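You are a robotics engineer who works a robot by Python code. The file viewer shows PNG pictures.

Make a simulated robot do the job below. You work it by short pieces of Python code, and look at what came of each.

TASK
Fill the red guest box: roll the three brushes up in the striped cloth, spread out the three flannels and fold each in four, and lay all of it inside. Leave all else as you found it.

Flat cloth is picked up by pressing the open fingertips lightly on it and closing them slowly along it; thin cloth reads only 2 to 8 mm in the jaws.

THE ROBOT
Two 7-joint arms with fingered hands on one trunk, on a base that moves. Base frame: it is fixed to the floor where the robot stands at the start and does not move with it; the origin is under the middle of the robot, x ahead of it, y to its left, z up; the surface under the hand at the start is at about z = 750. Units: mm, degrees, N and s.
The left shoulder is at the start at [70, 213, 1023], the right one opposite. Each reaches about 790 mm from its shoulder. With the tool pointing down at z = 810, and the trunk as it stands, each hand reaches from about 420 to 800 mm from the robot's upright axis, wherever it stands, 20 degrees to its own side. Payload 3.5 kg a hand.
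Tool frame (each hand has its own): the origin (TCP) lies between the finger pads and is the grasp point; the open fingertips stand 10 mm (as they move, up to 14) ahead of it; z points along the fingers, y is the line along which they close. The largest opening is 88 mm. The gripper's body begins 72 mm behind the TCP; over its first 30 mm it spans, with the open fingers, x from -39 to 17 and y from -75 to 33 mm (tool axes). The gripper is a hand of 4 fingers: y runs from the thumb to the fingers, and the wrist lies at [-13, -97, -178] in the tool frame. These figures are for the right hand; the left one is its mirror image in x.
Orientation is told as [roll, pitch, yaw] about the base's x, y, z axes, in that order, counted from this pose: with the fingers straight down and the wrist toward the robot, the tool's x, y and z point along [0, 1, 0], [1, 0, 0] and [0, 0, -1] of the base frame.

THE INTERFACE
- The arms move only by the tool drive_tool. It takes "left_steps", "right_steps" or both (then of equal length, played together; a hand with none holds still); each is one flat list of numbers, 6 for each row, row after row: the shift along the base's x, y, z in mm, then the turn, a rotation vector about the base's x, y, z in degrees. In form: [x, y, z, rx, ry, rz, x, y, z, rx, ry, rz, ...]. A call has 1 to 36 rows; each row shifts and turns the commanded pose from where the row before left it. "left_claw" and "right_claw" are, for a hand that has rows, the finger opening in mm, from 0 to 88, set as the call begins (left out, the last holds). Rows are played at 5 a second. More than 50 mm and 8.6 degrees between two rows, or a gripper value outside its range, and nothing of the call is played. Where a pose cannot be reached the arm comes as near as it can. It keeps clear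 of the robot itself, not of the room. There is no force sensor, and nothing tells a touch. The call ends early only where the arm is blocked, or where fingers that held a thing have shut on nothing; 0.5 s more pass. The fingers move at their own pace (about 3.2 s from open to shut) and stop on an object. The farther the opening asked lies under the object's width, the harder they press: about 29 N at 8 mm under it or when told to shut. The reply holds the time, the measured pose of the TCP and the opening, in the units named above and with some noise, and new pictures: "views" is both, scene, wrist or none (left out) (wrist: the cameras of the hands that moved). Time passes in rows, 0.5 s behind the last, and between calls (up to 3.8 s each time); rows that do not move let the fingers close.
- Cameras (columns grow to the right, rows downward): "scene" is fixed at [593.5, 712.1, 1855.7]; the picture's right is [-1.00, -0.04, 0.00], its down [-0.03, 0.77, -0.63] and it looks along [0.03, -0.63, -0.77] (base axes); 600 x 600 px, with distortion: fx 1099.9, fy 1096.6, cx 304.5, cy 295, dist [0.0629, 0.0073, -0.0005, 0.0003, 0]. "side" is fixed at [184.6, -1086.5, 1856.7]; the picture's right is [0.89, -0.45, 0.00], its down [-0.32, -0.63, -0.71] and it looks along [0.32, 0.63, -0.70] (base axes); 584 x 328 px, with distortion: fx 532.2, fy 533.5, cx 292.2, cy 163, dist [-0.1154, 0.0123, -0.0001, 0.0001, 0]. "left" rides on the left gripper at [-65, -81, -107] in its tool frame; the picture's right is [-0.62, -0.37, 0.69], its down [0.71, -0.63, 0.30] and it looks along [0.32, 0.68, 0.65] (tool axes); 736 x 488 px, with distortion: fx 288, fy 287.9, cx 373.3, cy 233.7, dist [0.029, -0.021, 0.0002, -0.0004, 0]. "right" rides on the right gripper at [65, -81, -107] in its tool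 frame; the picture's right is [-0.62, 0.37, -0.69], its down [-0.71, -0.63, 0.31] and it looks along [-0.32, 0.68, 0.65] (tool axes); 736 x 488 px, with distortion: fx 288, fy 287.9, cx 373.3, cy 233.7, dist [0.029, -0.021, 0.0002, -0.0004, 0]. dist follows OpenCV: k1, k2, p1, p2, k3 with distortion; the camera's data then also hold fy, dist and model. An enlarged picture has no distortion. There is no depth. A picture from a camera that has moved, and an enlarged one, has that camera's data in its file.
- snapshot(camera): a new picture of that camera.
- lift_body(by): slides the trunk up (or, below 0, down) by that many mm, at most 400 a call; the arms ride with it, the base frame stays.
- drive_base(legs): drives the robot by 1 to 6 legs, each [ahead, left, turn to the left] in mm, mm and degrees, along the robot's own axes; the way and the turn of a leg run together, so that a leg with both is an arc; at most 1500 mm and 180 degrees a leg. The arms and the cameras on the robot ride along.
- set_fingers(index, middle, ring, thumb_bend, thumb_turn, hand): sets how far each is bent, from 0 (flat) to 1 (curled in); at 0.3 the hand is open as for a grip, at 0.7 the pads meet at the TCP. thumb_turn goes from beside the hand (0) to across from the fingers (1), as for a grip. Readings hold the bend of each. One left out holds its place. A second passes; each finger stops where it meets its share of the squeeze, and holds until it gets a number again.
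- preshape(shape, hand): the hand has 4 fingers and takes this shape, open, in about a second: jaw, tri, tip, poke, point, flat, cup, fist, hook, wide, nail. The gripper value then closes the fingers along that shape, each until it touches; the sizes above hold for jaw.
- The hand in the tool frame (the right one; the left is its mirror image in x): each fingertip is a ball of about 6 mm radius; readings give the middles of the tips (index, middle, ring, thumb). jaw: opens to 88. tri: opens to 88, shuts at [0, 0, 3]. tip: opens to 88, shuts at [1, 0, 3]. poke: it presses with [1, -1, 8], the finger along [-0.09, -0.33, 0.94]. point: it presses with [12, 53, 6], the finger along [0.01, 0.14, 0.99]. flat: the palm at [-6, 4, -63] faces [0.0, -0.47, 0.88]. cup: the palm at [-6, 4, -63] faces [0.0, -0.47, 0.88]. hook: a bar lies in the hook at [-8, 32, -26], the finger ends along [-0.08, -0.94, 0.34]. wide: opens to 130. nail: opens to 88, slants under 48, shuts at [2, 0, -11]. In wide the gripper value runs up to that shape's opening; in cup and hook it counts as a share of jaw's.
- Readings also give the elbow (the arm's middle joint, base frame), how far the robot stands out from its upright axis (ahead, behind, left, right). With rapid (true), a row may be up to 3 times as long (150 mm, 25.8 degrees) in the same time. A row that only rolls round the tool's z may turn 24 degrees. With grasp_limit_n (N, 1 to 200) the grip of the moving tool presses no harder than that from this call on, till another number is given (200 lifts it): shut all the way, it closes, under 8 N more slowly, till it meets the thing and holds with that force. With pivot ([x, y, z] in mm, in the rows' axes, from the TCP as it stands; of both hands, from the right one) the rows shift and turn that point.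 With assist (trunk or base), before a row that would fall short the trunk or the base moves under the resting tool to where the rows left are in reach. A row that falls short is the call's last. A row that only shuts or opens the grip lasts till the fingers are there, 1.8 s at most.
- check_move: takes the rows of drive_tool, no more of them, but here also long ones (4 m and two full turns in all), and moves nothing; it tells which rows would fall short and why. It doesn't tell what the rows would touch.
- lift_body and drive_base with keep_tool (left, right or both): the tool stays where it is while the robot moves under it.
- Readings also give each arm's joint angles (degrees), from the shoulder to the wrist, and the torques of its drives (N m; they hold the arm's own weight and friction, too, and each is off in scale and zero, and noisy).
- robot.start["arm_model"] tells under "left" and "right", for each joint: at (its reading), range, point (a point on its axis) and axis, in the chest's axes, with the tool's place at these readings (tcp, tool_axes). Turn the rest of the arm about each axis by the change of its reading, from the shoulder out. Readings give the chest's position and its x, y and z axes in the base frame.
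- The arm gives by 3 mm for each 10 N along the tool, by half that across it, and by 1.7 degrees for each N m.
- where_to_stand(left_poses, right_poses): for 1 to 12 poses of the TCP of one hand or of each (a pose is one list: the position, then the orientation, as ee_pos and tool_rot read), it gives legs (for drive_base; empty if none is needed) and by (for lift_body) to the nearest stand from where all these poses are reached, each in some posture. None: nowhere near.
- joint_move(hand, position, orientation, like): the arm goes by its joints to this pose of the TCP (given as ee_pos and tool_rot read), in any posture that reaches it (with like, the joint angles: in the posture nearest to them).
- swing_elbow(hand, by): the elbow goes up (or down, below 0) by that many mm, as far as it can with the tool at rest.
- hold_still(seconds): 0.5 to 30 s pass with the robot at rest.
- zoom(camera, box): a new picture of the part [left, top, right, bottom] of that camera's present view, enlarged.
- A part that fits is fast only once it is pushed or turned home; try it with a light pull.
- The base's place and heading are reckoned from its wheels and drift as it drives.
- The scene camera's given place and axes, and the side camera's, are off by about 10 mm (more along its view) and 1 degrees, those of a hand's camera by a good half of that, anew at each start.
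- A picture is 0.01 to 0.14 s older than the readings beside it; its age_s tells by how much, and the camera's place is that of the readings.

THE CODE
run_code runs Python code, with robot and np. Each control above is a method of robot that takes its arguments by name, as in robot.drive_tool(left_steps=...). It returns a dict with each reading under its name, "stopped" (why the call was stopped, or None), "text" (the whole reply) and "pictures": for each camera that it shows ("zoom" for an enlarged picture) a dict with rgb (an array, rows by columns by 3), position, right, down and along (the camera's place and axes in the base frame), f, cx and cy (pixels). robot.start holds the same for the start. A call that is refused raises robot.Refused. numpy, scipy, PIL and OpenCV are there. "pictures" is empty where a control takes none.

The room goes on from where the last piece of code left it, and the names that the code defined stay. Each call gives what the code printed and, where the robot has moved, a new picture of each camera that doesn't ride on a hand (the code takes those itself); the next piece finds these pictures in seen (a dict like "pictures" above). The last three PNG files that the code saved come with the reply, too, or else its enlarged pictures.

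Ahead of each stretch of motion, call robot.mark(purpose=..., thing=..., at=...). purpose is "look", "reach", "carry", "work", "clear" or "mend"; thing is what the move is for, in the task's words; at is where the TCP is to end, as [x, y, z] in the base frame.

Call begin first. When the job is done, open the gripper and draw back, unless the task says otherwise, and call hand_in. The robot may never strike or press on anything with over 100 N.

Request:
begin()

```text
The code runs in /workdir/runs/start0.
time: 0.0
left_ee_pos: [417.6, 213.3, 936.6]
left_tool_rot: [0.2, 0.1, -0.2]
left_width: 87.6
left_shape: jaw
left_bend: [0.3, 0.3, 0.3, 0.3, 0.97]
left_fingertips: [[-5.2, 49.1, 2.2], [9.3, 50.0, 3.0], [22.7, 51.0, 0.5], [0.3, -50.1, 1.0]]
left_joint angles: [158.3, 47.8, 48.4, 137.1, 63.6, -1.9, -8.1]
left_joint torques: [7.95, -6.42, 4.66, -2.55, -0.13, 0.44, 0.15]
left_elbow: [167.0, 417.1, 1215.0]
right_ee_pos: [533.6, -195.7, 983.3]
right_tool_rot: [-0.3, 0.4, -0.4]
right_width: 87.6
right_shape: jaw
right_bend: [0.3, 0.3, 0.3, 0.3, 0.97]
right_fingertips: [[5.0, 48.8, 2.0], [-8.7, 49.9, 3.1], [-22.7, 50.4, -0.1], [0.8, -50.1, 1.9]]
right_joint angles: [145.2, 35.1, 53.7, 104.0, 62.3, -8.5, -23.6]
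right_joint torques: [12.19, -2.54, 5.27, -3.17, -0.4, 0.34, -0.02]
right_elbow: [230.0, -362.9, 1222.1]
trunk travel left (down, up): [-586.0, 254.0]
robot x, y, heading: [0.8, 1.0, -0.0]
stands out: [600.0, 260.0, 490.0, 440.0]
chest position: [2.6, 0.2, 1022.5]
chest axes: [[1.0, 0.0, -0.0026], [0.0, 1.0, -0.0002], [0.0026, 0.0002, 1.0]]
at 0 s; pictures: scene, side
```

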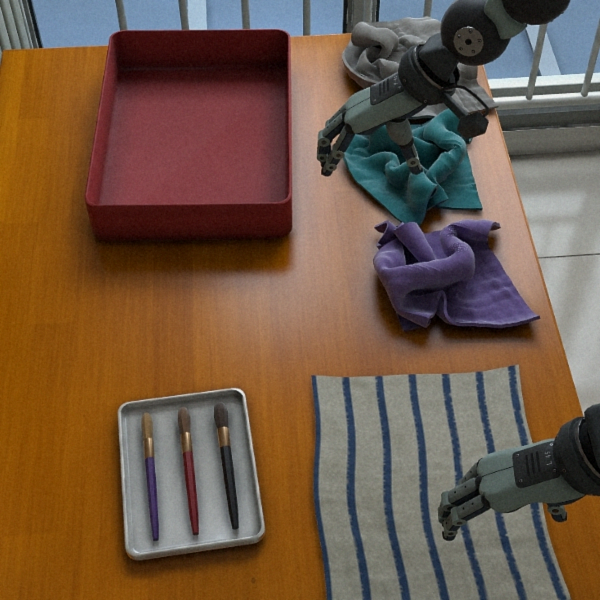

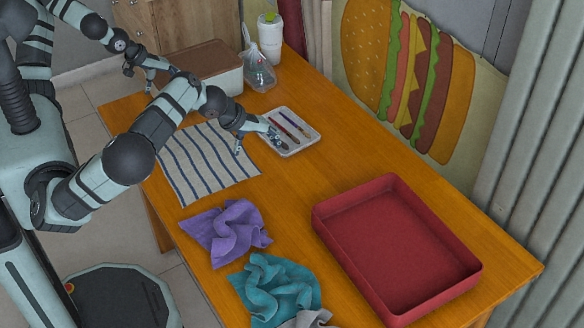

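```python
import numpy as np, cv2, json
from PIL import Image
print(robot.start.keys())
for k,v in robot.start['pictures'].items():
    print(k,{a:(b if a!='rgb' else b.shape) for a,b in v.items()})
print(json.dumps(robot.start['arm_model'],default=lambda o:o.tolist()))
def save(p,name,scale=1):
    im=Image.fromarray(np.asarray(p['rgb'] if isinstance(p,dict) else p).astype(np.uint8))
    if scale!=1: im=im.resize((int(im.width*scale),int(im.height*scale)),Image.LANCZOS)
    im.save(name)
r=robot.snapshot(camera='left'); print(r['text']); L0=r['pictures']['left']; save(L0,'l.png')
r=robot.snapshot(camera='right'); R0=r['pictures']['right']; save(R0,'r.png')
r=robot.zoom(camera='scene',box=[300,0,560,350]); print(r['text']); z=r['pictures']['zoom']; print({a:(b if a!='rgb' else b.shape) for a,b in z.items()}); save(z,'z.png')
```

```text
dict_keys(['stopped', 'text', 'time', 'left_ee_pos', 'left_tool_rot', 'left_width', 'left_shape', 'left_bend', 'left_fingertips', 'left_joint angles', 'left_joint torques', 'left_elbow', 'right_ee_pos', 'right_tool_rot', 'right_width', 'right_shape', 'right_bend', 'right_fingertips', 'right_joint angles', 'right_joint torques', 'right_elbow', 'trunk travel left (down, up)', 'robot x, y, heading', 'stands out', 'chest position', 'chest axes', 'pictures', 'arm_model'])
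scene {'position': array([ 593.5,  712.1, 1855.7]), 'right': array([-0.999 , -0.0448,  0.    ]), 'down': array([-0.0346,  0.7726, -0.634 ]), 'along': array([ 0.0284, -0.6333, -0.7734]), 'f': 1099.9, 'cx': 304.5, 'cy': 295.0, 'fy': 1096.6, 'dist': array([ 0.0629,  0.0073, -0.0005,  0.0003,  0.    ]), 'model': 'radial', 'age_s': 0.092, 'rgb': (600, 600, 3)}
right {'position': array([ 453.3, -129.1, 1090.2]), 'right': array([ 0.3697, -0.6191,  0.6929]), 'down': array([-0.6364, -0.712 , -0.2966]), 'along': array([ 0.677 , -0.3313, -0.6572]), 'f': 288.0, 'cx': 373.3, 'cy': 233.7, 'fy': 287.9, 'dist': array([ 0.029 , -0.021 ,  0.0002, -0.0004,  0.    ]), 'model': 'radial', 'age_s': 0.081, 'rgb': (488, 736, 3)}
left {'position': array([ 336.2,  147.4, 1042.2]), 'right': array([-0.3723, -0.6164, -0.694 ]), 'down': array([-0.6288,  0.7175, -0.2999]), 'along': array([ 0.6826,  0.3247, -0.6547]), 'f': 288.0, 'cx': 373.3, 'cy': 233.7, 'fy': 287.9, 'dist': array([ 0.029 , -0.021 ,  0.0002, -0.0004,  0.    ]), 'model': 'radial', 'age_s': 0.071, 'rgb': (488, 736, 3)}
side {'position': array([  184.6, -1086.5,  1856.7]), 'right': array([ 0.8917, -0.4527,  0.    ]), 'down': array([-0.3191, -0.6284, -0.7094]), 'along': array([ 0.3212,  0.6325, -0.7048]), 'f': 532.2, 'cx': 292.2, 'cy': 163.0, 'fy': 533.5, 'dist': array([-1.154e-01,  1.230e-02, -1.000e-04,  1.000e-04,  0.000e+00]), 'model': 'radial', 'age_s': 0.084, 'rgb': (328, 584, 3)}
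{"left": {"at": [158.34, 47.82, 48.41, 137.14, 63.56, -1.88, -8.11], "range": [[-66.0, 170.0], [-23.0, 147.0], [-147.0, 147.0], [2.0, 144.0], [-84.0, 84.0], [-115.0, 115.0], [-172.0, 172.0]], "point": [[67.3, 145.2, 0.4], [67.3, 212.7, 0.4], [89.1, 278.3, 55.7], [163.7, 416.8, 192.6], [269.7, 224.7, 150.2], [315.3, 225.1, 94.0], [348.5, 225.1, 50.2]], "axis": [[0.0, -1.0, -0.0002], [-0.9303, -0.0001, 0.3667], [-0.2462, -0.741, -0.6248], [0.5154, 0.4459, -0.7318], [0.7692, 0.1359, 0.6244], [0.1088, -0.9907, 0.0815], [-0.6042, -0.0008, 0.7969]], "slides": [false, false, false, false, false, false, false], "tcp": [412.6, 212.8, -83.6], "tool_axes": [[0.0035, 1.0, 0.0037], [1.0, -0.0036, 0.0029], [0.003, 0.0037, -1.0]]}, "right": {"at": [145.19, 35.06, 53.68, 104.01, 62.28, -8.45, -23.63], "range": [[-66.0, 170.0], [-23.0, 147.0], [-147.0, 147.0], [2.0, 144.0], [-84.0, 84.0], [-115.0, 115.0], [-172.0, 172.0]], "point": [[67.3, -145.6, 0.3], [67.3, -213.1, 0.3], [108.6, -264.0, 59.9], [226.4, -363.6, 200.2], [381.1, -202.5, 192.7], [431.8, -207.3, 141.4], [464.9, -207.7, 97.5]], "axis": [[0.0, -1.0, -0.0002], [0.8225, 0.0001, -0.5688], [0.4656, -0.5746, 0.6731], [-0.4692, 0.4846, 0.7382], [-0.6334, 0.3978, -0.6637], [-0.3264, -0.915, -0.237], [0.6009, -0.0074, -0.7993]], "slides": [false, false, false, false, false, false, false], "tcp": [528.6, -196.1, -36.6], "tool_axes": [[0.0065, 1.0, -0.0043], [1.0, -0.0065, -0.0011], [-0.0011, -0.0043, -1.0]]}}
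taken
1.72 times; it has an f, cx and cy of its own
{'position': array([ 593.5,  712.1, 1855.7]), 'right': array([-0.999 , -0.0448,  0.    ]), 'down': array([-0.0346,  0.7726, -0.634 ]), 'along': array([ 0.0284, -0.6333, -0.7734]), 'f': 1887.5, 'cx': 85.3, 'cy': 505.2, 'age_s': 0.092, 'rgb': (600, 600, 3)}
at 0 s; pictures: l.png, r.png, z.png
```

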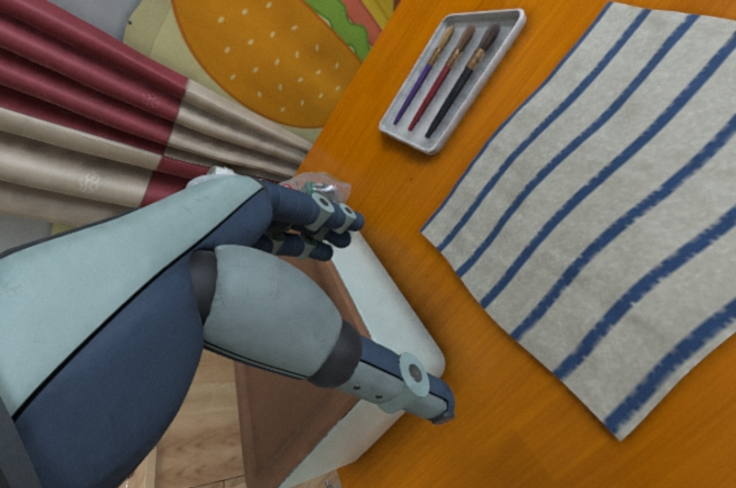

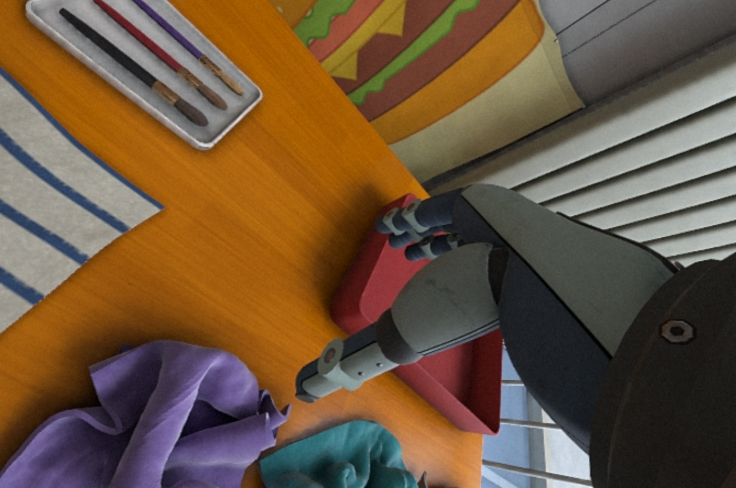

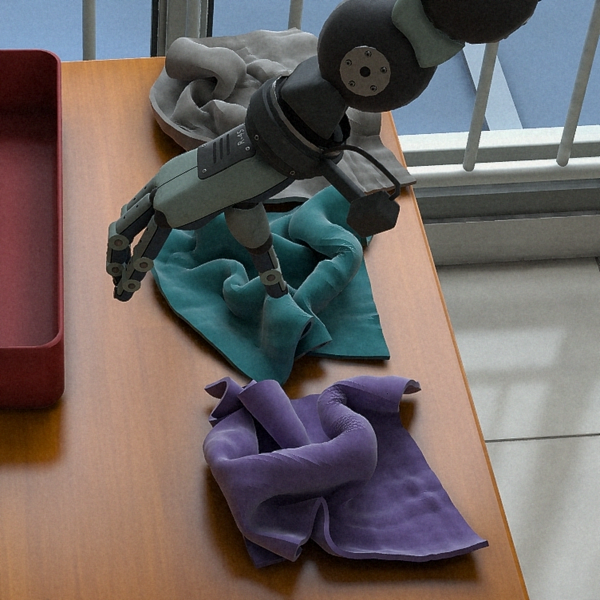

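```python
from scipy.spatial.transform import Rotation as Rot
from PIL import ImageDraw
def camK(p):
    return np.array([[p['f'],0,p['cx']],[0,p.get('fy',p['f']),p['cy']],[0,0,1.]]), np.array(p.get('dist',np.zeros(5)),float)
def camR(p): return np.array([p['right'],p['down'],p['along']],float)
def ray(p,uv):
    K,d=camK(p); n=cv2.undistortPoints(np.array(uv,float).reshape(-1,1,2),K,d).reshape(-1,2)
    v=np.c_[n,np.ones(len(n))]@camR(p); return v/np.linalg.norm(v,axis=1,keepdims=True)
def onz(p,uv,z=750):
    v=ray(p,uv); o=np.array(p['position'],float); t=(z-o[2])/v[:,2]; r=o+v*t[:,None]
    return r[0] if np.ndim(uv)==1 else r
def proj(p,P):
    K,d=camK(p); P=np.array(P,float); one=P.ndim==1; P=P.reshape(-1,3)
    c=(P-np.array(p['position']))@camR(p).T
    x=c[:,0]/c[:,2]; y=c[:,1]/c[:,2]; r2=x*x+y*y
    k=1+d[0]*r2+d[1]*r2*r2+d[4]*r2**3
    xd=x*k+2*d[2]*x*y+d[3]*(r2+2*x*x); yd=y*k+d[2]*(r2+2*y*y)+2*d[3]*x*y
    uv=np.c_[K[0,0]*xd+K[0,2],K[1,1]*yd+K[1,2]]
    uv[(c[:,2]<=1)|(r2>3.2)]=-1e4
    return uv[0] if one else uv
def tri(*obs):
    A=np.zeros((3,3));b=np.zeros(3);L=[]
    for p,uv in obs:
        v=ray(p,uv)[0];o=np.array(p['position'],float);M=np.eye(3)-np.outer(v,v);A+=M;b+=M@o;L.append((M,o))
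    X=np.linalg.solve(A,b); return X,[round(float(np.linalg.norm(M@(X-o))),1) for M,o in L]
def ortho(p,x0,x1,y0,y1,z=750,s=1.0,grid=50,name=None,pts=None):
    # picture: up = +x, left = +y
    H=int((x1-x0)*s);W=int((y1-y0)*s)
    xs=x1-(np.arange(H)+.5)/s; ys=y1-(np.arange(W)+.5)/s
    X,Y=np.meshgrid(xs,ys,indexing='ij')
    uv=proj(p,np.c_[X.ravel(),Y.ravel(),np.full(X.size,z)]).astype(np.float32)
    im=cv2.remap(np.asarray(p['rgb']).astype(np.uint8),uv[:,0].reshape(H,W),uv[:,1].reshape(H,W),cv2.INTER_CUBIC)
    im=Image.fromarray(im); d=ImageDraw.Draw(im,'RGBA')
    if grid:
        for x in range(int(np.ceil(x0/grid))*grid,int(x1)+1,grid):
            r=(x1-x)*s; d.line([(0,r),(W,r)],fill=(255,255,255,60)); d.text((2,r-11),str(x),fill=(255,255,0,255))
        for y in range(int(np.ceil(y0/grid))*grid,int(y1)+1,grid):
            c=(y1-y)*s; d.line([(c,0),(c,H)],fill=(255,255,255,60)); d.text((c+2,2),str(y),fill=(255,255,0,255))
    if pts is not None:
        for q in pts:
            c=(y1-q[1])*s;r=(x1-q[0])*s; d.ellipse([c-3,r-3,c+3,r+3],outline=(255,0,0,255))
    if name: im.save(name)
    return im
S0=robot.start['pictures']['scene'];D0=robot.start['pictures']['side']
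ortho(S0,250,1100,-800,550,name='a.png'); ortho(D0,250,1100,-800,550,name='b.png')
z=robot.zoom(camera='side',box=[90,20,350,200])['pictures']['zoom'];save(z,'z.png',1.5)
```

```text
at 0 s; pictures: a.png, b.png, z.png
```

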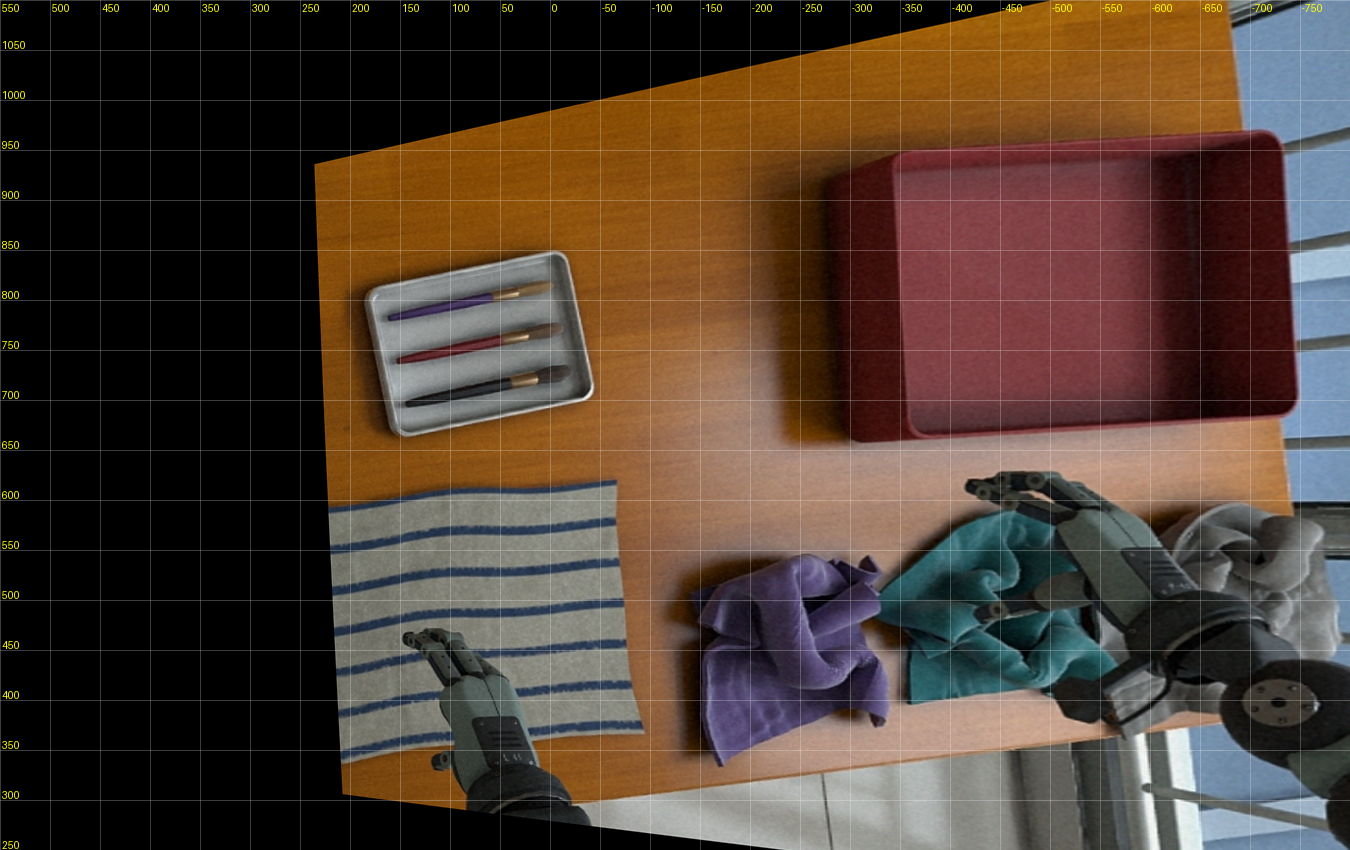

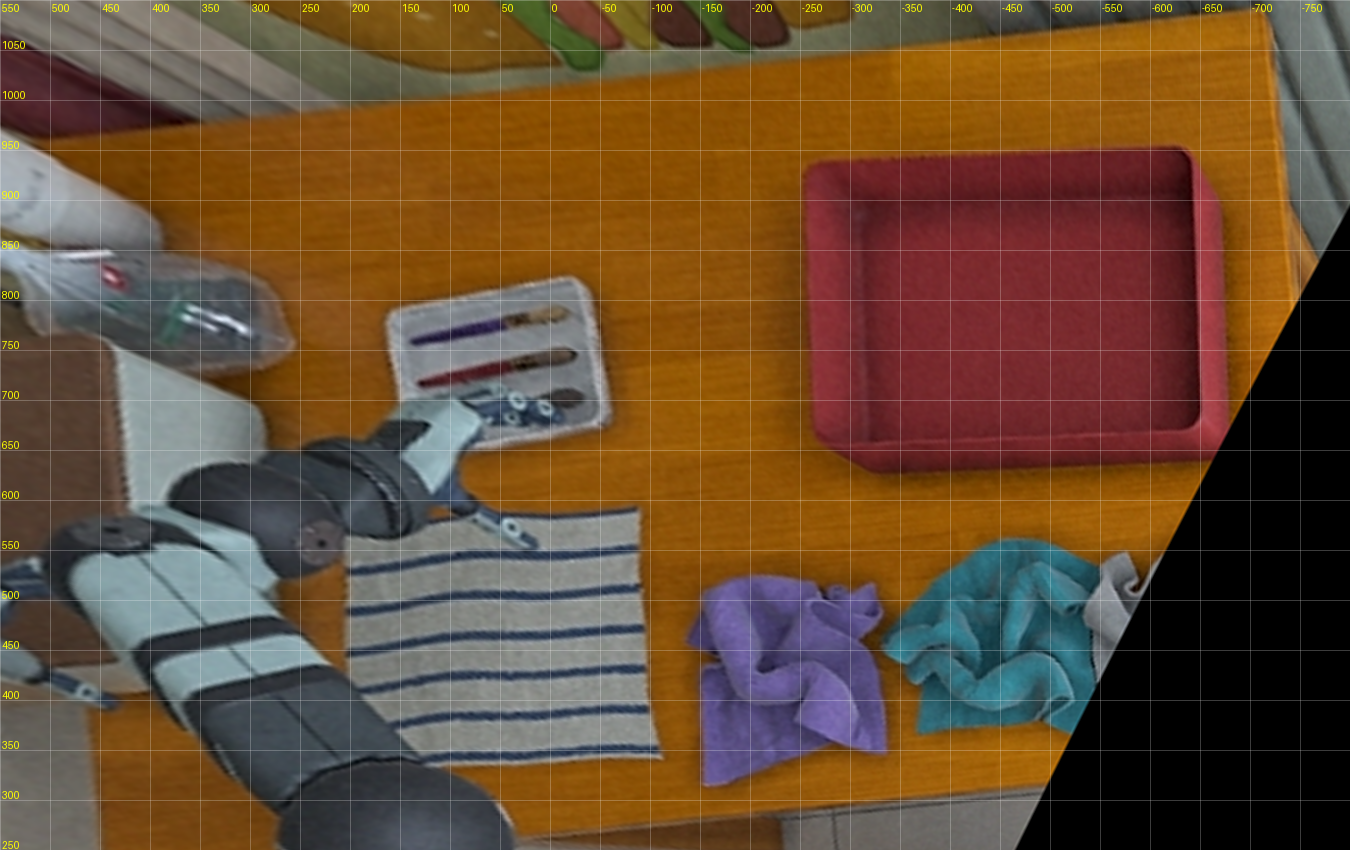

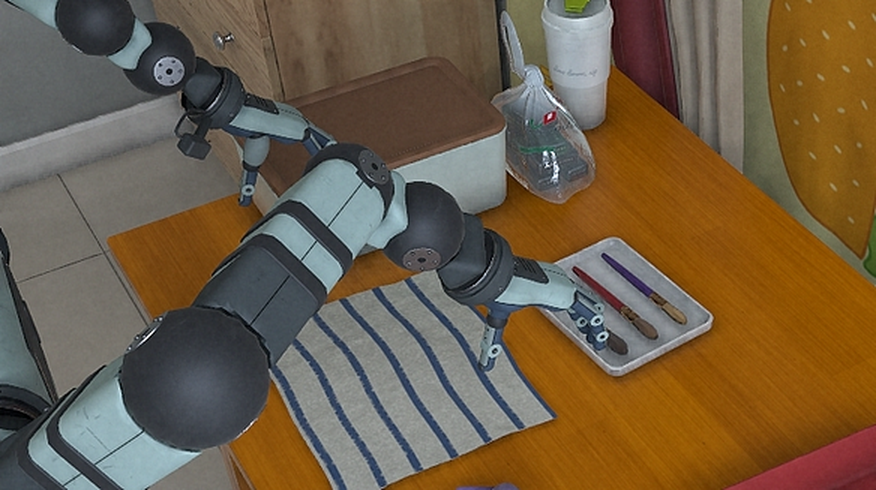

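```python
def Z(cam,box):
    return robot.zoom(camera=cam,box=[float(b) for b in box])['pictures']['zoom']
R0m=np.array([[0,1,0],[1,0,0],[0,0,-1.]]).T
def toolR(rpy): return Rot.from_euler('xyz',rpy,degrees=True).as_matrix()@R0m
def rpy_of(R): return Rot.from_matrix(R@R0m.T).as_euler('xyz',degrees=True)
def tips(r,h): return np.array(r[h+'_ee_pos'])+np.array(r[h+'_fingertips'])@toolR(r[h+'_tool_rot']).T
st=robot.start
def markimg(p,P,scale=1,col=(255,0,0)):
    im=Image.fromarray(np.asarray(p['rgb']).astype(np.uint8)); 
    if scale!=1: im=im.resize((int(im.width*scale),int(im.height*scale)),Image.LANCZOS)
    d=ImageDraw.Draw(im)
    for i,u in enumerate(proj(p,np.array(P).reshape(-1,3))):
        u=(u+.5)*scale-.5; d.ellipse([u[0]-3,u[1]-3,u[0]+3,u[1]+3],outline=col); d.text((u[0]+4,u[1]),str(i),fill=col)
    return im
def hcat(ims,name=None):
    ims=[Image.fromarray(np.asarray(i['rgb']).astype(np.uint8)) if isinstance(i,dict) else i for i in ims]
    W=sum(i.width for i in ims);H=max(i.height for i in ims);o=Image.new('RGB',(W,H));x=0
    for i in ims:o.paste(i,(x,0));x+=i.width
    if name:o.save(name)
    return o
def vcat(ims,name=None):
    ims=[Image.fromarray(np.asarray(i['rgb']).astype(np.uint8)) if isinstance(i,dict) else i for i in ims]
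    W=max(i.width for i in ims);H=sum(i.height for i in ims);o=Image.new('RGB',(W,H));y=0
    for i in ims:o.paste(i,(0,y));y+=i.height
    if name:o.save(name)
    return o
zsR=Z('scene',[305,85,435,215]); zsL=Z('scene',[430,440,580,590])
zdR=Z('side',[205,105,305,161]); zdL=Z('side',[105,50,205,106])
hcat([markimg(zsR,tips(st,'right')),markimg(zsL,tips(st,'left'))],'a.png')
hcat([markimg(zdR,tips(st,'right')),markimg(zdL,tips(st,'left'))],'b.png')
hcat([markimg(R0,tips(st,'right')),markimg(L0,tips(st,'left'))],'c.png')
```

```text
at 0 s; pictures: a.png, b.png, c.png
```

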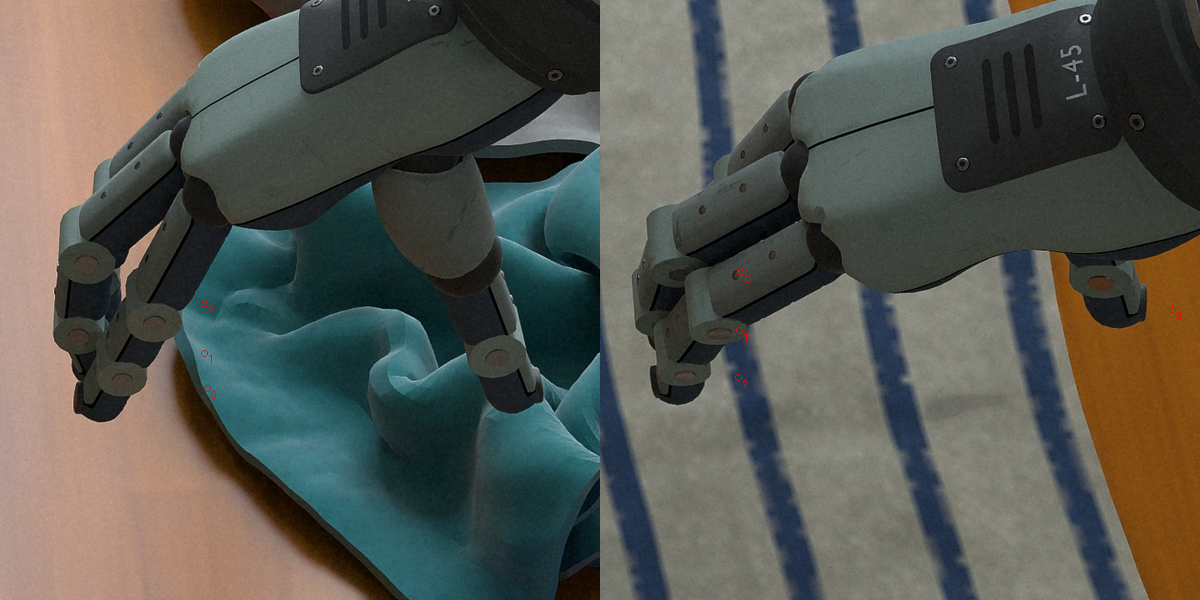

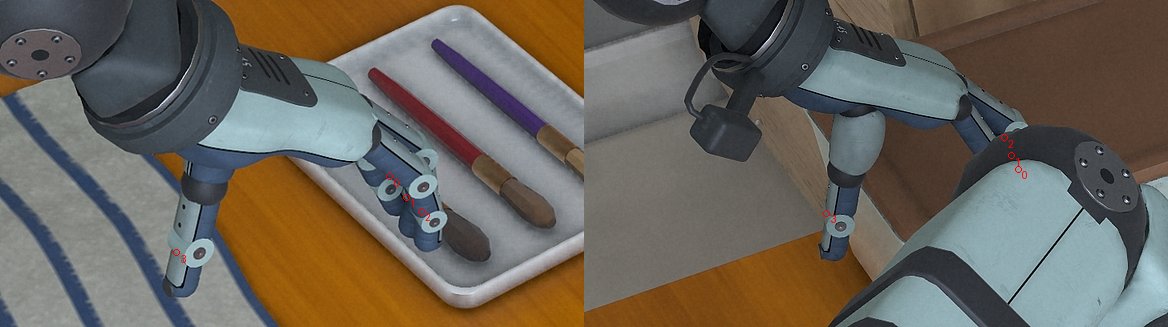

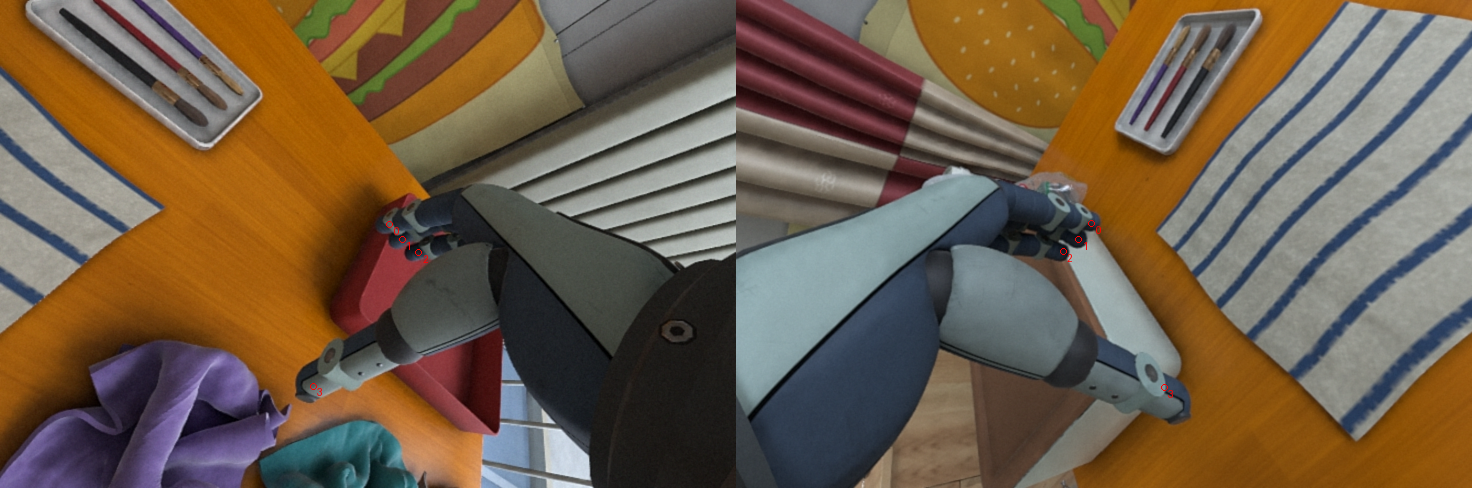

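```python
zs1=Z('scene',[110,360,330,580]); zd1=Z('side',[225,95,345,190]); zl1=Z('left',[370,0,640,250]); zr1=Z('right',[10,0,290,220])
save(zs1,'a.png',1.5); save(zd1,'b.png',1.5); hcat([zl1,zr1],'c.png')
for z in (zs1,zd1,zl1,zr1): print(z['rgb'].shape,z['f'],z['cx'],z['cy'])
```

```text
(600, 600, 3) 3004.0 530.1 -177.8
(327, 584, 3) 1831.8 316.8 234.1
(486, 736, 3) 556.9 111.5 454.9
(486, 736, 3) 593.9 852.1 514.5
at 0 s; pictures: a.png, b.png, c.png
```

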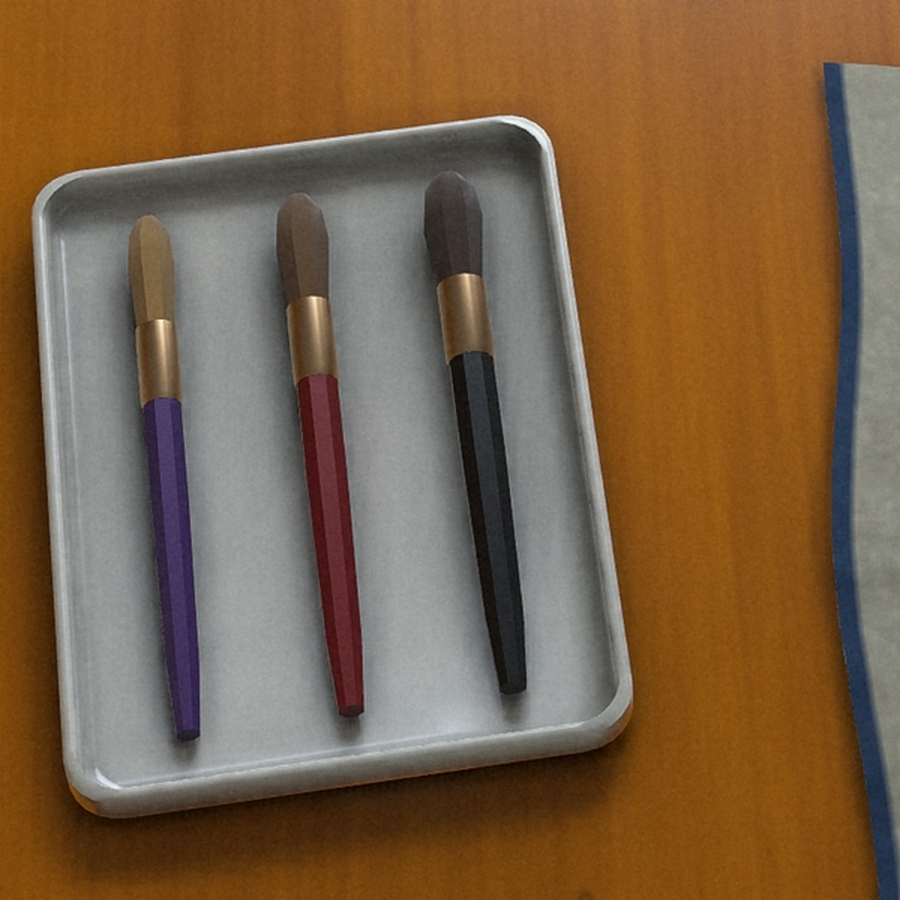

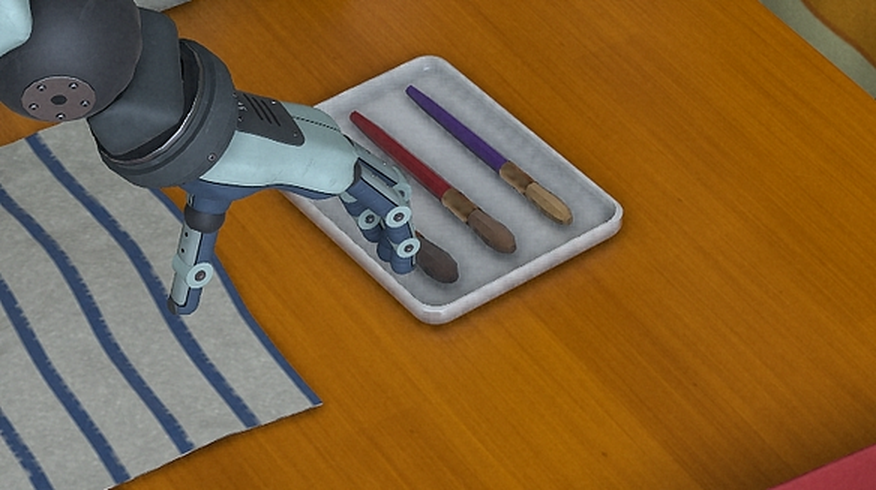

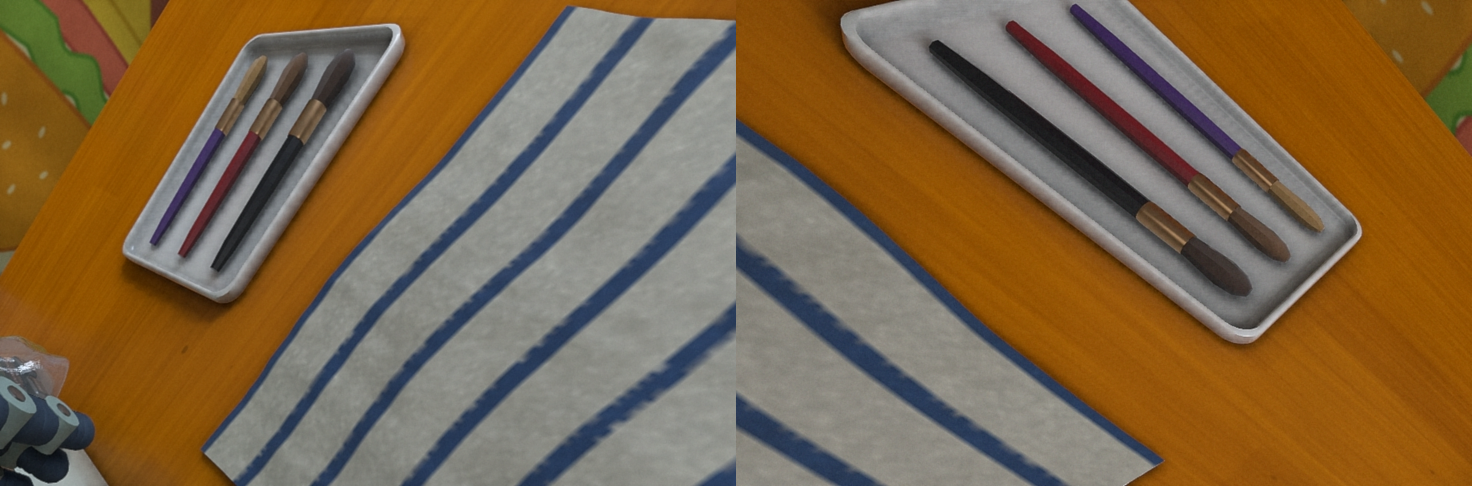

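```python
zs2=Z('scene',[350,190,560,400]); zd2=Z('side',[150,180,350,328]); zr2=Z('right',[0,300,420,488])
save(zs2,'a.png',1.5); save(zd2,'b.png',2); save(zr2,'c.png',1.5)
```

```text
at 0 s; pictures: a.png, b.png, c.png
```

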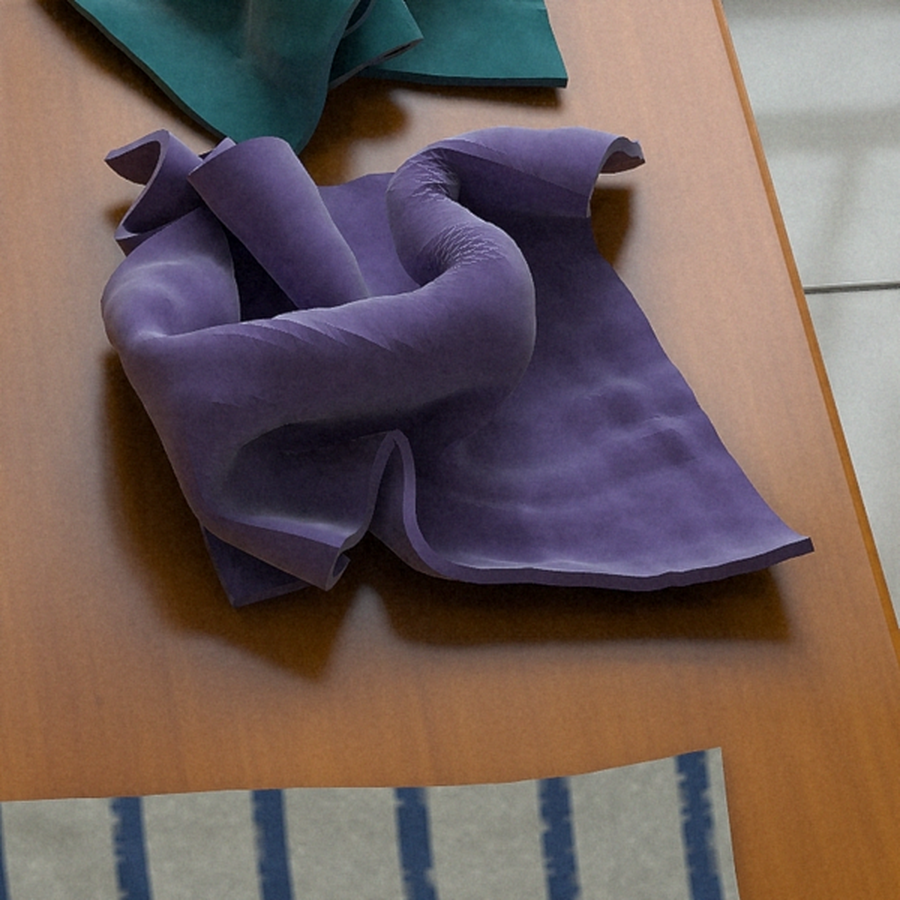

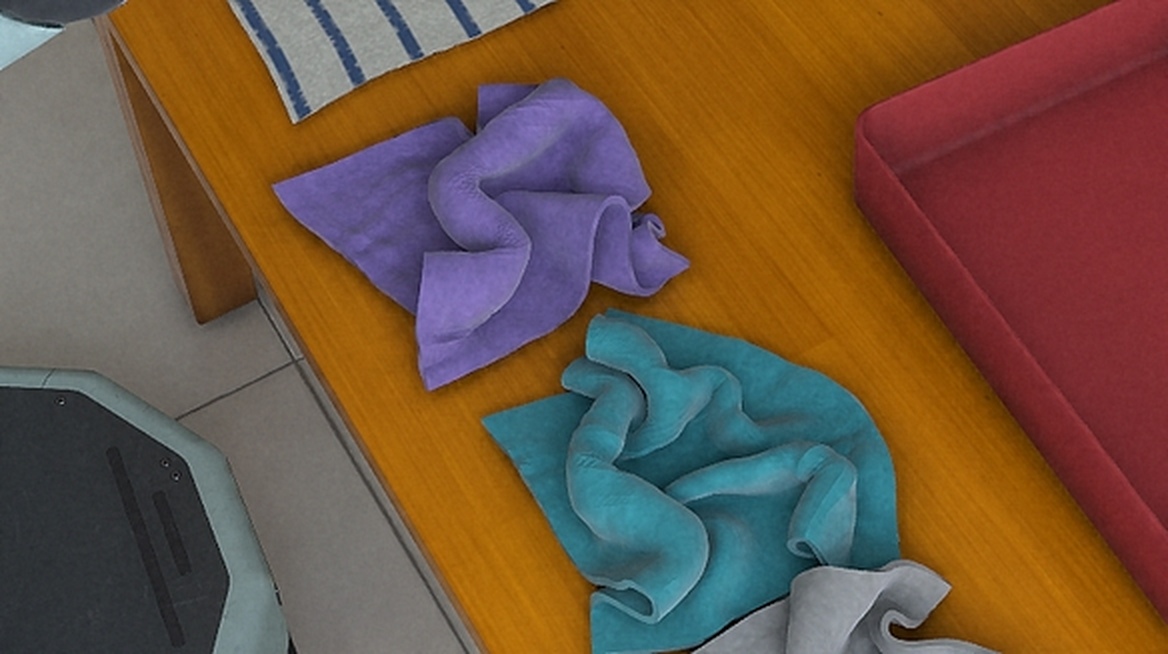

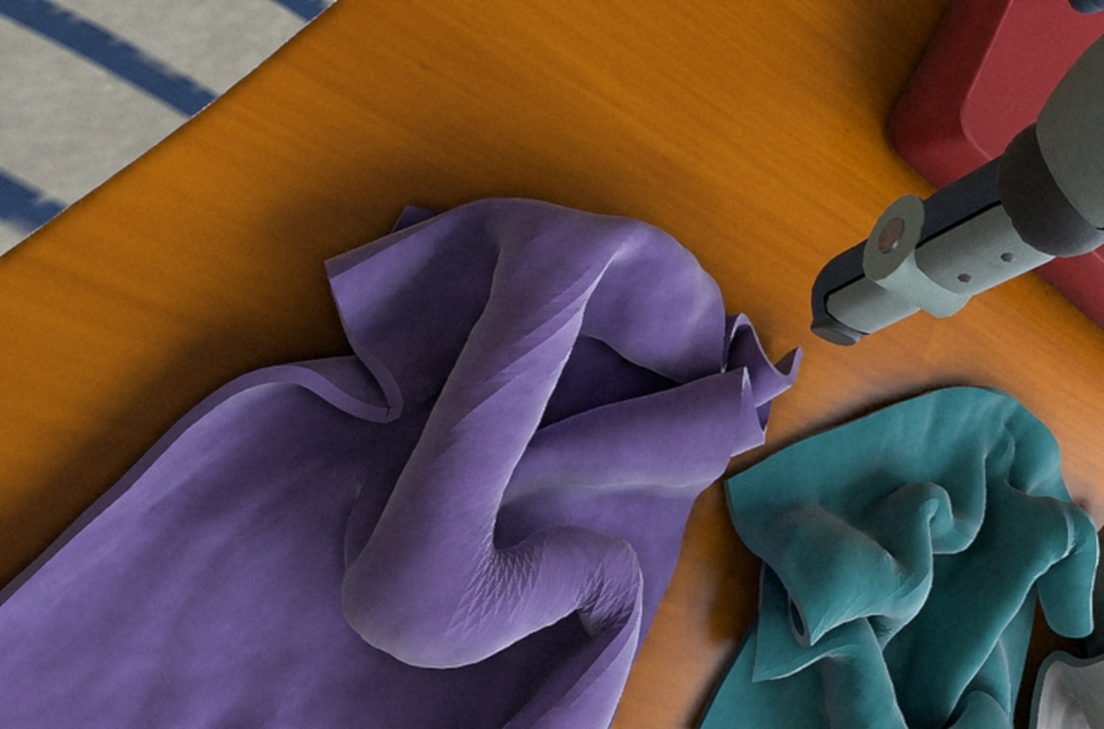

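```python
from scipy.optimize import least_squares
CAL={c:np.zeros(6) for c in ('scene','side','left','right')}
def cor(p,cam,c=None):
    c=CAL[cam] if c is None else c
    q=dict(p); R=camR(p)
    Rn=Rot.from_rotvec(np.radians(c[3:])).as_matrix()@R
    q['position']=np.array(p['position'],float)+R.T@c[:3]; q['right'],q['down'],q['along']=Rn
    return q
OBS=[]  # name, cam, pic, uv, sigma px
def add(cam,p,s,d,sig=1.5):
    for k,uv in d.items(): OBS.append((k,cam,{a:b for a,b in p.items() if a!='rgb'},(np.array(uv,float)+.5)/s-.5,sig))
add('scene',zs1,1.5,dict(pe=(188,737),re=(351,712),be=(513,688),pt=(147,217),rt=(299,196),bt=(449,174),FR=(824,63)),2)
add('side',zd1,1.5,dict(pe=(408,89),re=(353,115),pt=(570,220),rt=(512,249),bt=(455,278),FR=(322,405)))
add('left',zl1,1,dict(pe=(153,244),re=(182,255),be=(215,268),pt=(263,57),rt=(303,55),bt=(349,54),FR=(569,6)))
add('right',zr1,1,dict(be=(198,46),re=(274,26),pe=(338,8),bt=(512,290),rt=(551,258),pt=(586,228),FR=(427,461)))
add('scene',zs2,1.5,dict(NR=(721,747),pA=(811,541),pB=(642,150),pC=(106,158),pD=(232,603),tA=(567,80)),2.5)
add('side',zd2,2,dict(NR=(294,123),pA=(273,186),pB=(427,388),pC=(689,264),pD=(479,86),tA=(483,420)))
add('right',zr2,1.5,dict(pC=(800,350),pD=(407,207)),2.5)
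add('scene',zsR,1,dict(R3=(511,387),R2=(100,397)),4); add('scene',zsL,1,dict(L3=(515,303),L2=(78,380)),4)
add('side',zdR,1,dict(R3=(181,283),R0=(427,236)),3); add('side',zdL,1,dict(L3=(250,249)),3)
KNOWN={}
for h,n in (('right','R'),('left','L')):
    for i,t in enumerate(tips(st,h)): KNOWN[n+str(i)]=(t,2.5)
ONTAB={'FR':(1.5,1.0),'NR':(1.5,1.0),'tA':(4,2)}
def bundle():
    global TZ
    names=sorted({o[0] for o in OBS}); cams=list(CAL)
    X0=[]
    for n in names:
        if n in KNOWN: X0.append(KNOWN[n][0]); continue
        ob=[(cor(o[2],o[1]),o[3]) for o in OBS if o[0]==n]
        X0.append(tri(*ob)[0] if len(ob)>1 else onz(ob[0][0],ob[0][1],750))
    def res(v):
        C={c:v[6*i:6*i+6] for i,c in enumerate(cams)}; tz=v[24]; P=dict(zip(names,v[25:].reshape(-1,3))); r=[]
        for n,c,p,uv,s in OBS: r+=list((proj(cor(p,c,C[c]),P[n])-uv)/s)
        for c in cams:
            k=1 if c in('scene','side') else .55
            r+=list(C[c][:3]/(k*np.array([7,7,12])))+list(C[c][3:]/(k*.8))
        for n in names:
            if n in KNOWN: r+=list((P[n]-KNOWN[n][0])/KNOWN[n][1])
            if n in ONTAB: r.append((P[n][2]-tz-ONTAB[n][0])/ONTAB[n][1])
        r.append((tz-TZP[0])/TZP[1])
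        return np.array(r)
    s=least_squares(res,np.r_[np.concatenate([CAL[c] for c in cams]),750,np.ravel(X0)],loss='soft_l1',f_scale=2)
    for i,c in enumerate(cams): CAL[c]=s.x[6*i:6*i+6]; print(c,CAL[c].round(2))
    TZ=s.x[24]; print('table',TZ,'cost',s.cost,len(s.fun))
    P=dict(zip(names,s.x[25:].reshape(-1,3)))
    return P,s
TZP=(750,5)
P,s=bundle()
for n,v in P.items(): print(n,v.round(1),(v-KNOWN[n][0]).round(1) if n in KNOWN else '')
print([(o[0],o[1],(s.fun[2*i:2*i+2]*o[4]).round(1).tolist()) for i,o in enumerate(OBS) if np.abs(s.fun[2*i:2*i+2]).max()>1.3])
```

```text
scene [ 3.46  0.47  3.21 -0.25 -0.88 -1.03]
side [-4.02 -4.6  -2.65 -0.46  0.01 -0.07]
left [-2.3   1.18  3.32  0.1  -0.08  0.07]
right [  3.07  -2.25 -10.03  -0.36  -0.3   -0.51]
table 752.5180753220626 cost 66.8772187579469 139
FR [597.4 -71.2 753.9] 
L2 [467.9 234.7 936.8] [-0.8 -1.1  0.7]
L3 [365.7 212.9 936.8] [-1.8 -0.8  1.1]
NR [343.9 -93.3 754. ] 
R0 [ 587.3 -203.2  977.2] [  4.9 -12.2  -3.7]
R2 [ 583.7 -208.   969.2] [ -0.1  10.7 -14. ]
R3 [ 482.6 -194.3  985.5] [-0.9  0.2  3.7]
be [677.3 139.2 759.5] 
bt [706.  -20.7 764.7] 
pA [ 314.2 -153.8  774. ] 
pB [ 346.6 -323.   760.4] 
pC [ 516.8 -313.2  762.7] 
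pD [ 482.3 -138.8  760.6] 
pe [763.3 154.7 758.2] 
pt [791.8  -5.8 763.2] 
re [720.3 146.8 758.7] 
rt [748.5 -13.4 763.8] 
tA [ 367.5 -355.9  757.5] 
[('pD', 'side', [21.6, 1.8]), ('pD', 'right', [-3.7, -3.8]), ('R3', 'side', [3.9, 0.5])]
at 0 s; pictures: none, as the robot has not moved
```

```python
OBS=[o for o in OBS if not(o[0]=='pD' and o[1]=='side')]
OBS=[(('R0' if o[0]=='R2' else 'R2') if o[0] in('R0','R2') else o[0],)+o[1:] for o in OBS]
P,s=bundle()
for n,v in P.items(): print(n,v.round(1),(v-KNOWN[n][0]).round(1) if n in KNOWN else '')
print([(o[0],o[1],(s.fun[2*i:2*i+2]*o[4]).round(1).tolist()) for i,o in enumerate(OBS) if np.abs(s.fun[2*i:2*i+2]).max()>1.3])
def snap(cam): return cor(robot.snapshot(camera=cam)['pictures'][cam],cam)
def ZC(cam,box): return cor(Z(cam,box),cam)
def zreg(cam,x0,x1,y0,y1,z=752,zt=None,base=None):
    b=base or snap(cam); H,W=b['rgb'].shape[:2]
    uv=proj(b,[[x,y,zz] for x in np.linspace(x0,x1,5) for y in np.linspace(y0,y1,5) for zz in (z,zt or z)])
    uv=uv[uv[:,0]>-5e3]
    lo=np.maximum(uv.min(0)-2,0); hi=np.minimum(uv.max(0)+2,[W,H])
    return ZC(cam,[lo[0],lo[1],hi[0],hi[1]])
def top(cam,x0,x1,y0,y1,z=752,s=2,grid=50,name=None,pts=None):
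    return ortho(zreg(cam,x0,x1,y0,y1,z),x0,x1,y0,y1,z,s,grid,name,pts)
ortho(cor(S0,'scene'),200,1100,-800,550,z=TZ,name='a.png'); ortho(cor(D0,'side'),200,1100,-800,550,z=TZ,name='b.png')
hcat([ortho(cor(L0,'left'),250,850,-200,400,z=TZ,s=1.2),ortho(cor(R0,'right'),250,850,-400,200,z=TZ,s=1.2)],'c.png')
```

```text
scene [ 3.45 -0.11  7.5  -0.12 -0.87 -1.09]
side [ 1.56 -1.56 -2.85 -0.42  0.19 -0.4 ]
left [-0.35  1.39  5.57  0.15 -0.22 -0.07]
right [ 2.68  0.26 -6.25 -0.37 -0.1  -0.49]
table 748.0420513743121 cost 9.75301082682526 137
FR [597.7 -72.5 749.2] 
L2 [468.7 235.5 936.3] [ 0.  -0.4  0.2]
L3 [366.7 213.2 935. ] [-0.8 -0.6 -0.7]
NR [344.2 -93.1 749.6] 
R0 [ 583.7 -190.7  980.5] [ 1.3  0.4 -0.4]
R2 [ 584.1 -218.1  983.9] [0.2 0.6 0.7]
R3 [ 483.1 -194.6  981.8] [-0.4 -0.   0. ]
be [677.7 138.3 755. ] 
bt [706.5 -21.9 759.9] 
pA [ 314.4 -153.4  769.9] 
pB [ 346.6 -323.   755.4] 
pC [ 516.9 -314.3  757.7] 
pD [ 482.7 -144.   748.1] 
pe [763.8 153.7 753.7] 
pt [792.3  -7.1 758.3] 
re [720.7 145.9 754.2] 
rt [749.  -14.7 758.9] 
tA [ 367.3 -355.9  752.6] 
[]
at 0 s; pictures: a.png, b.png, c.png
```

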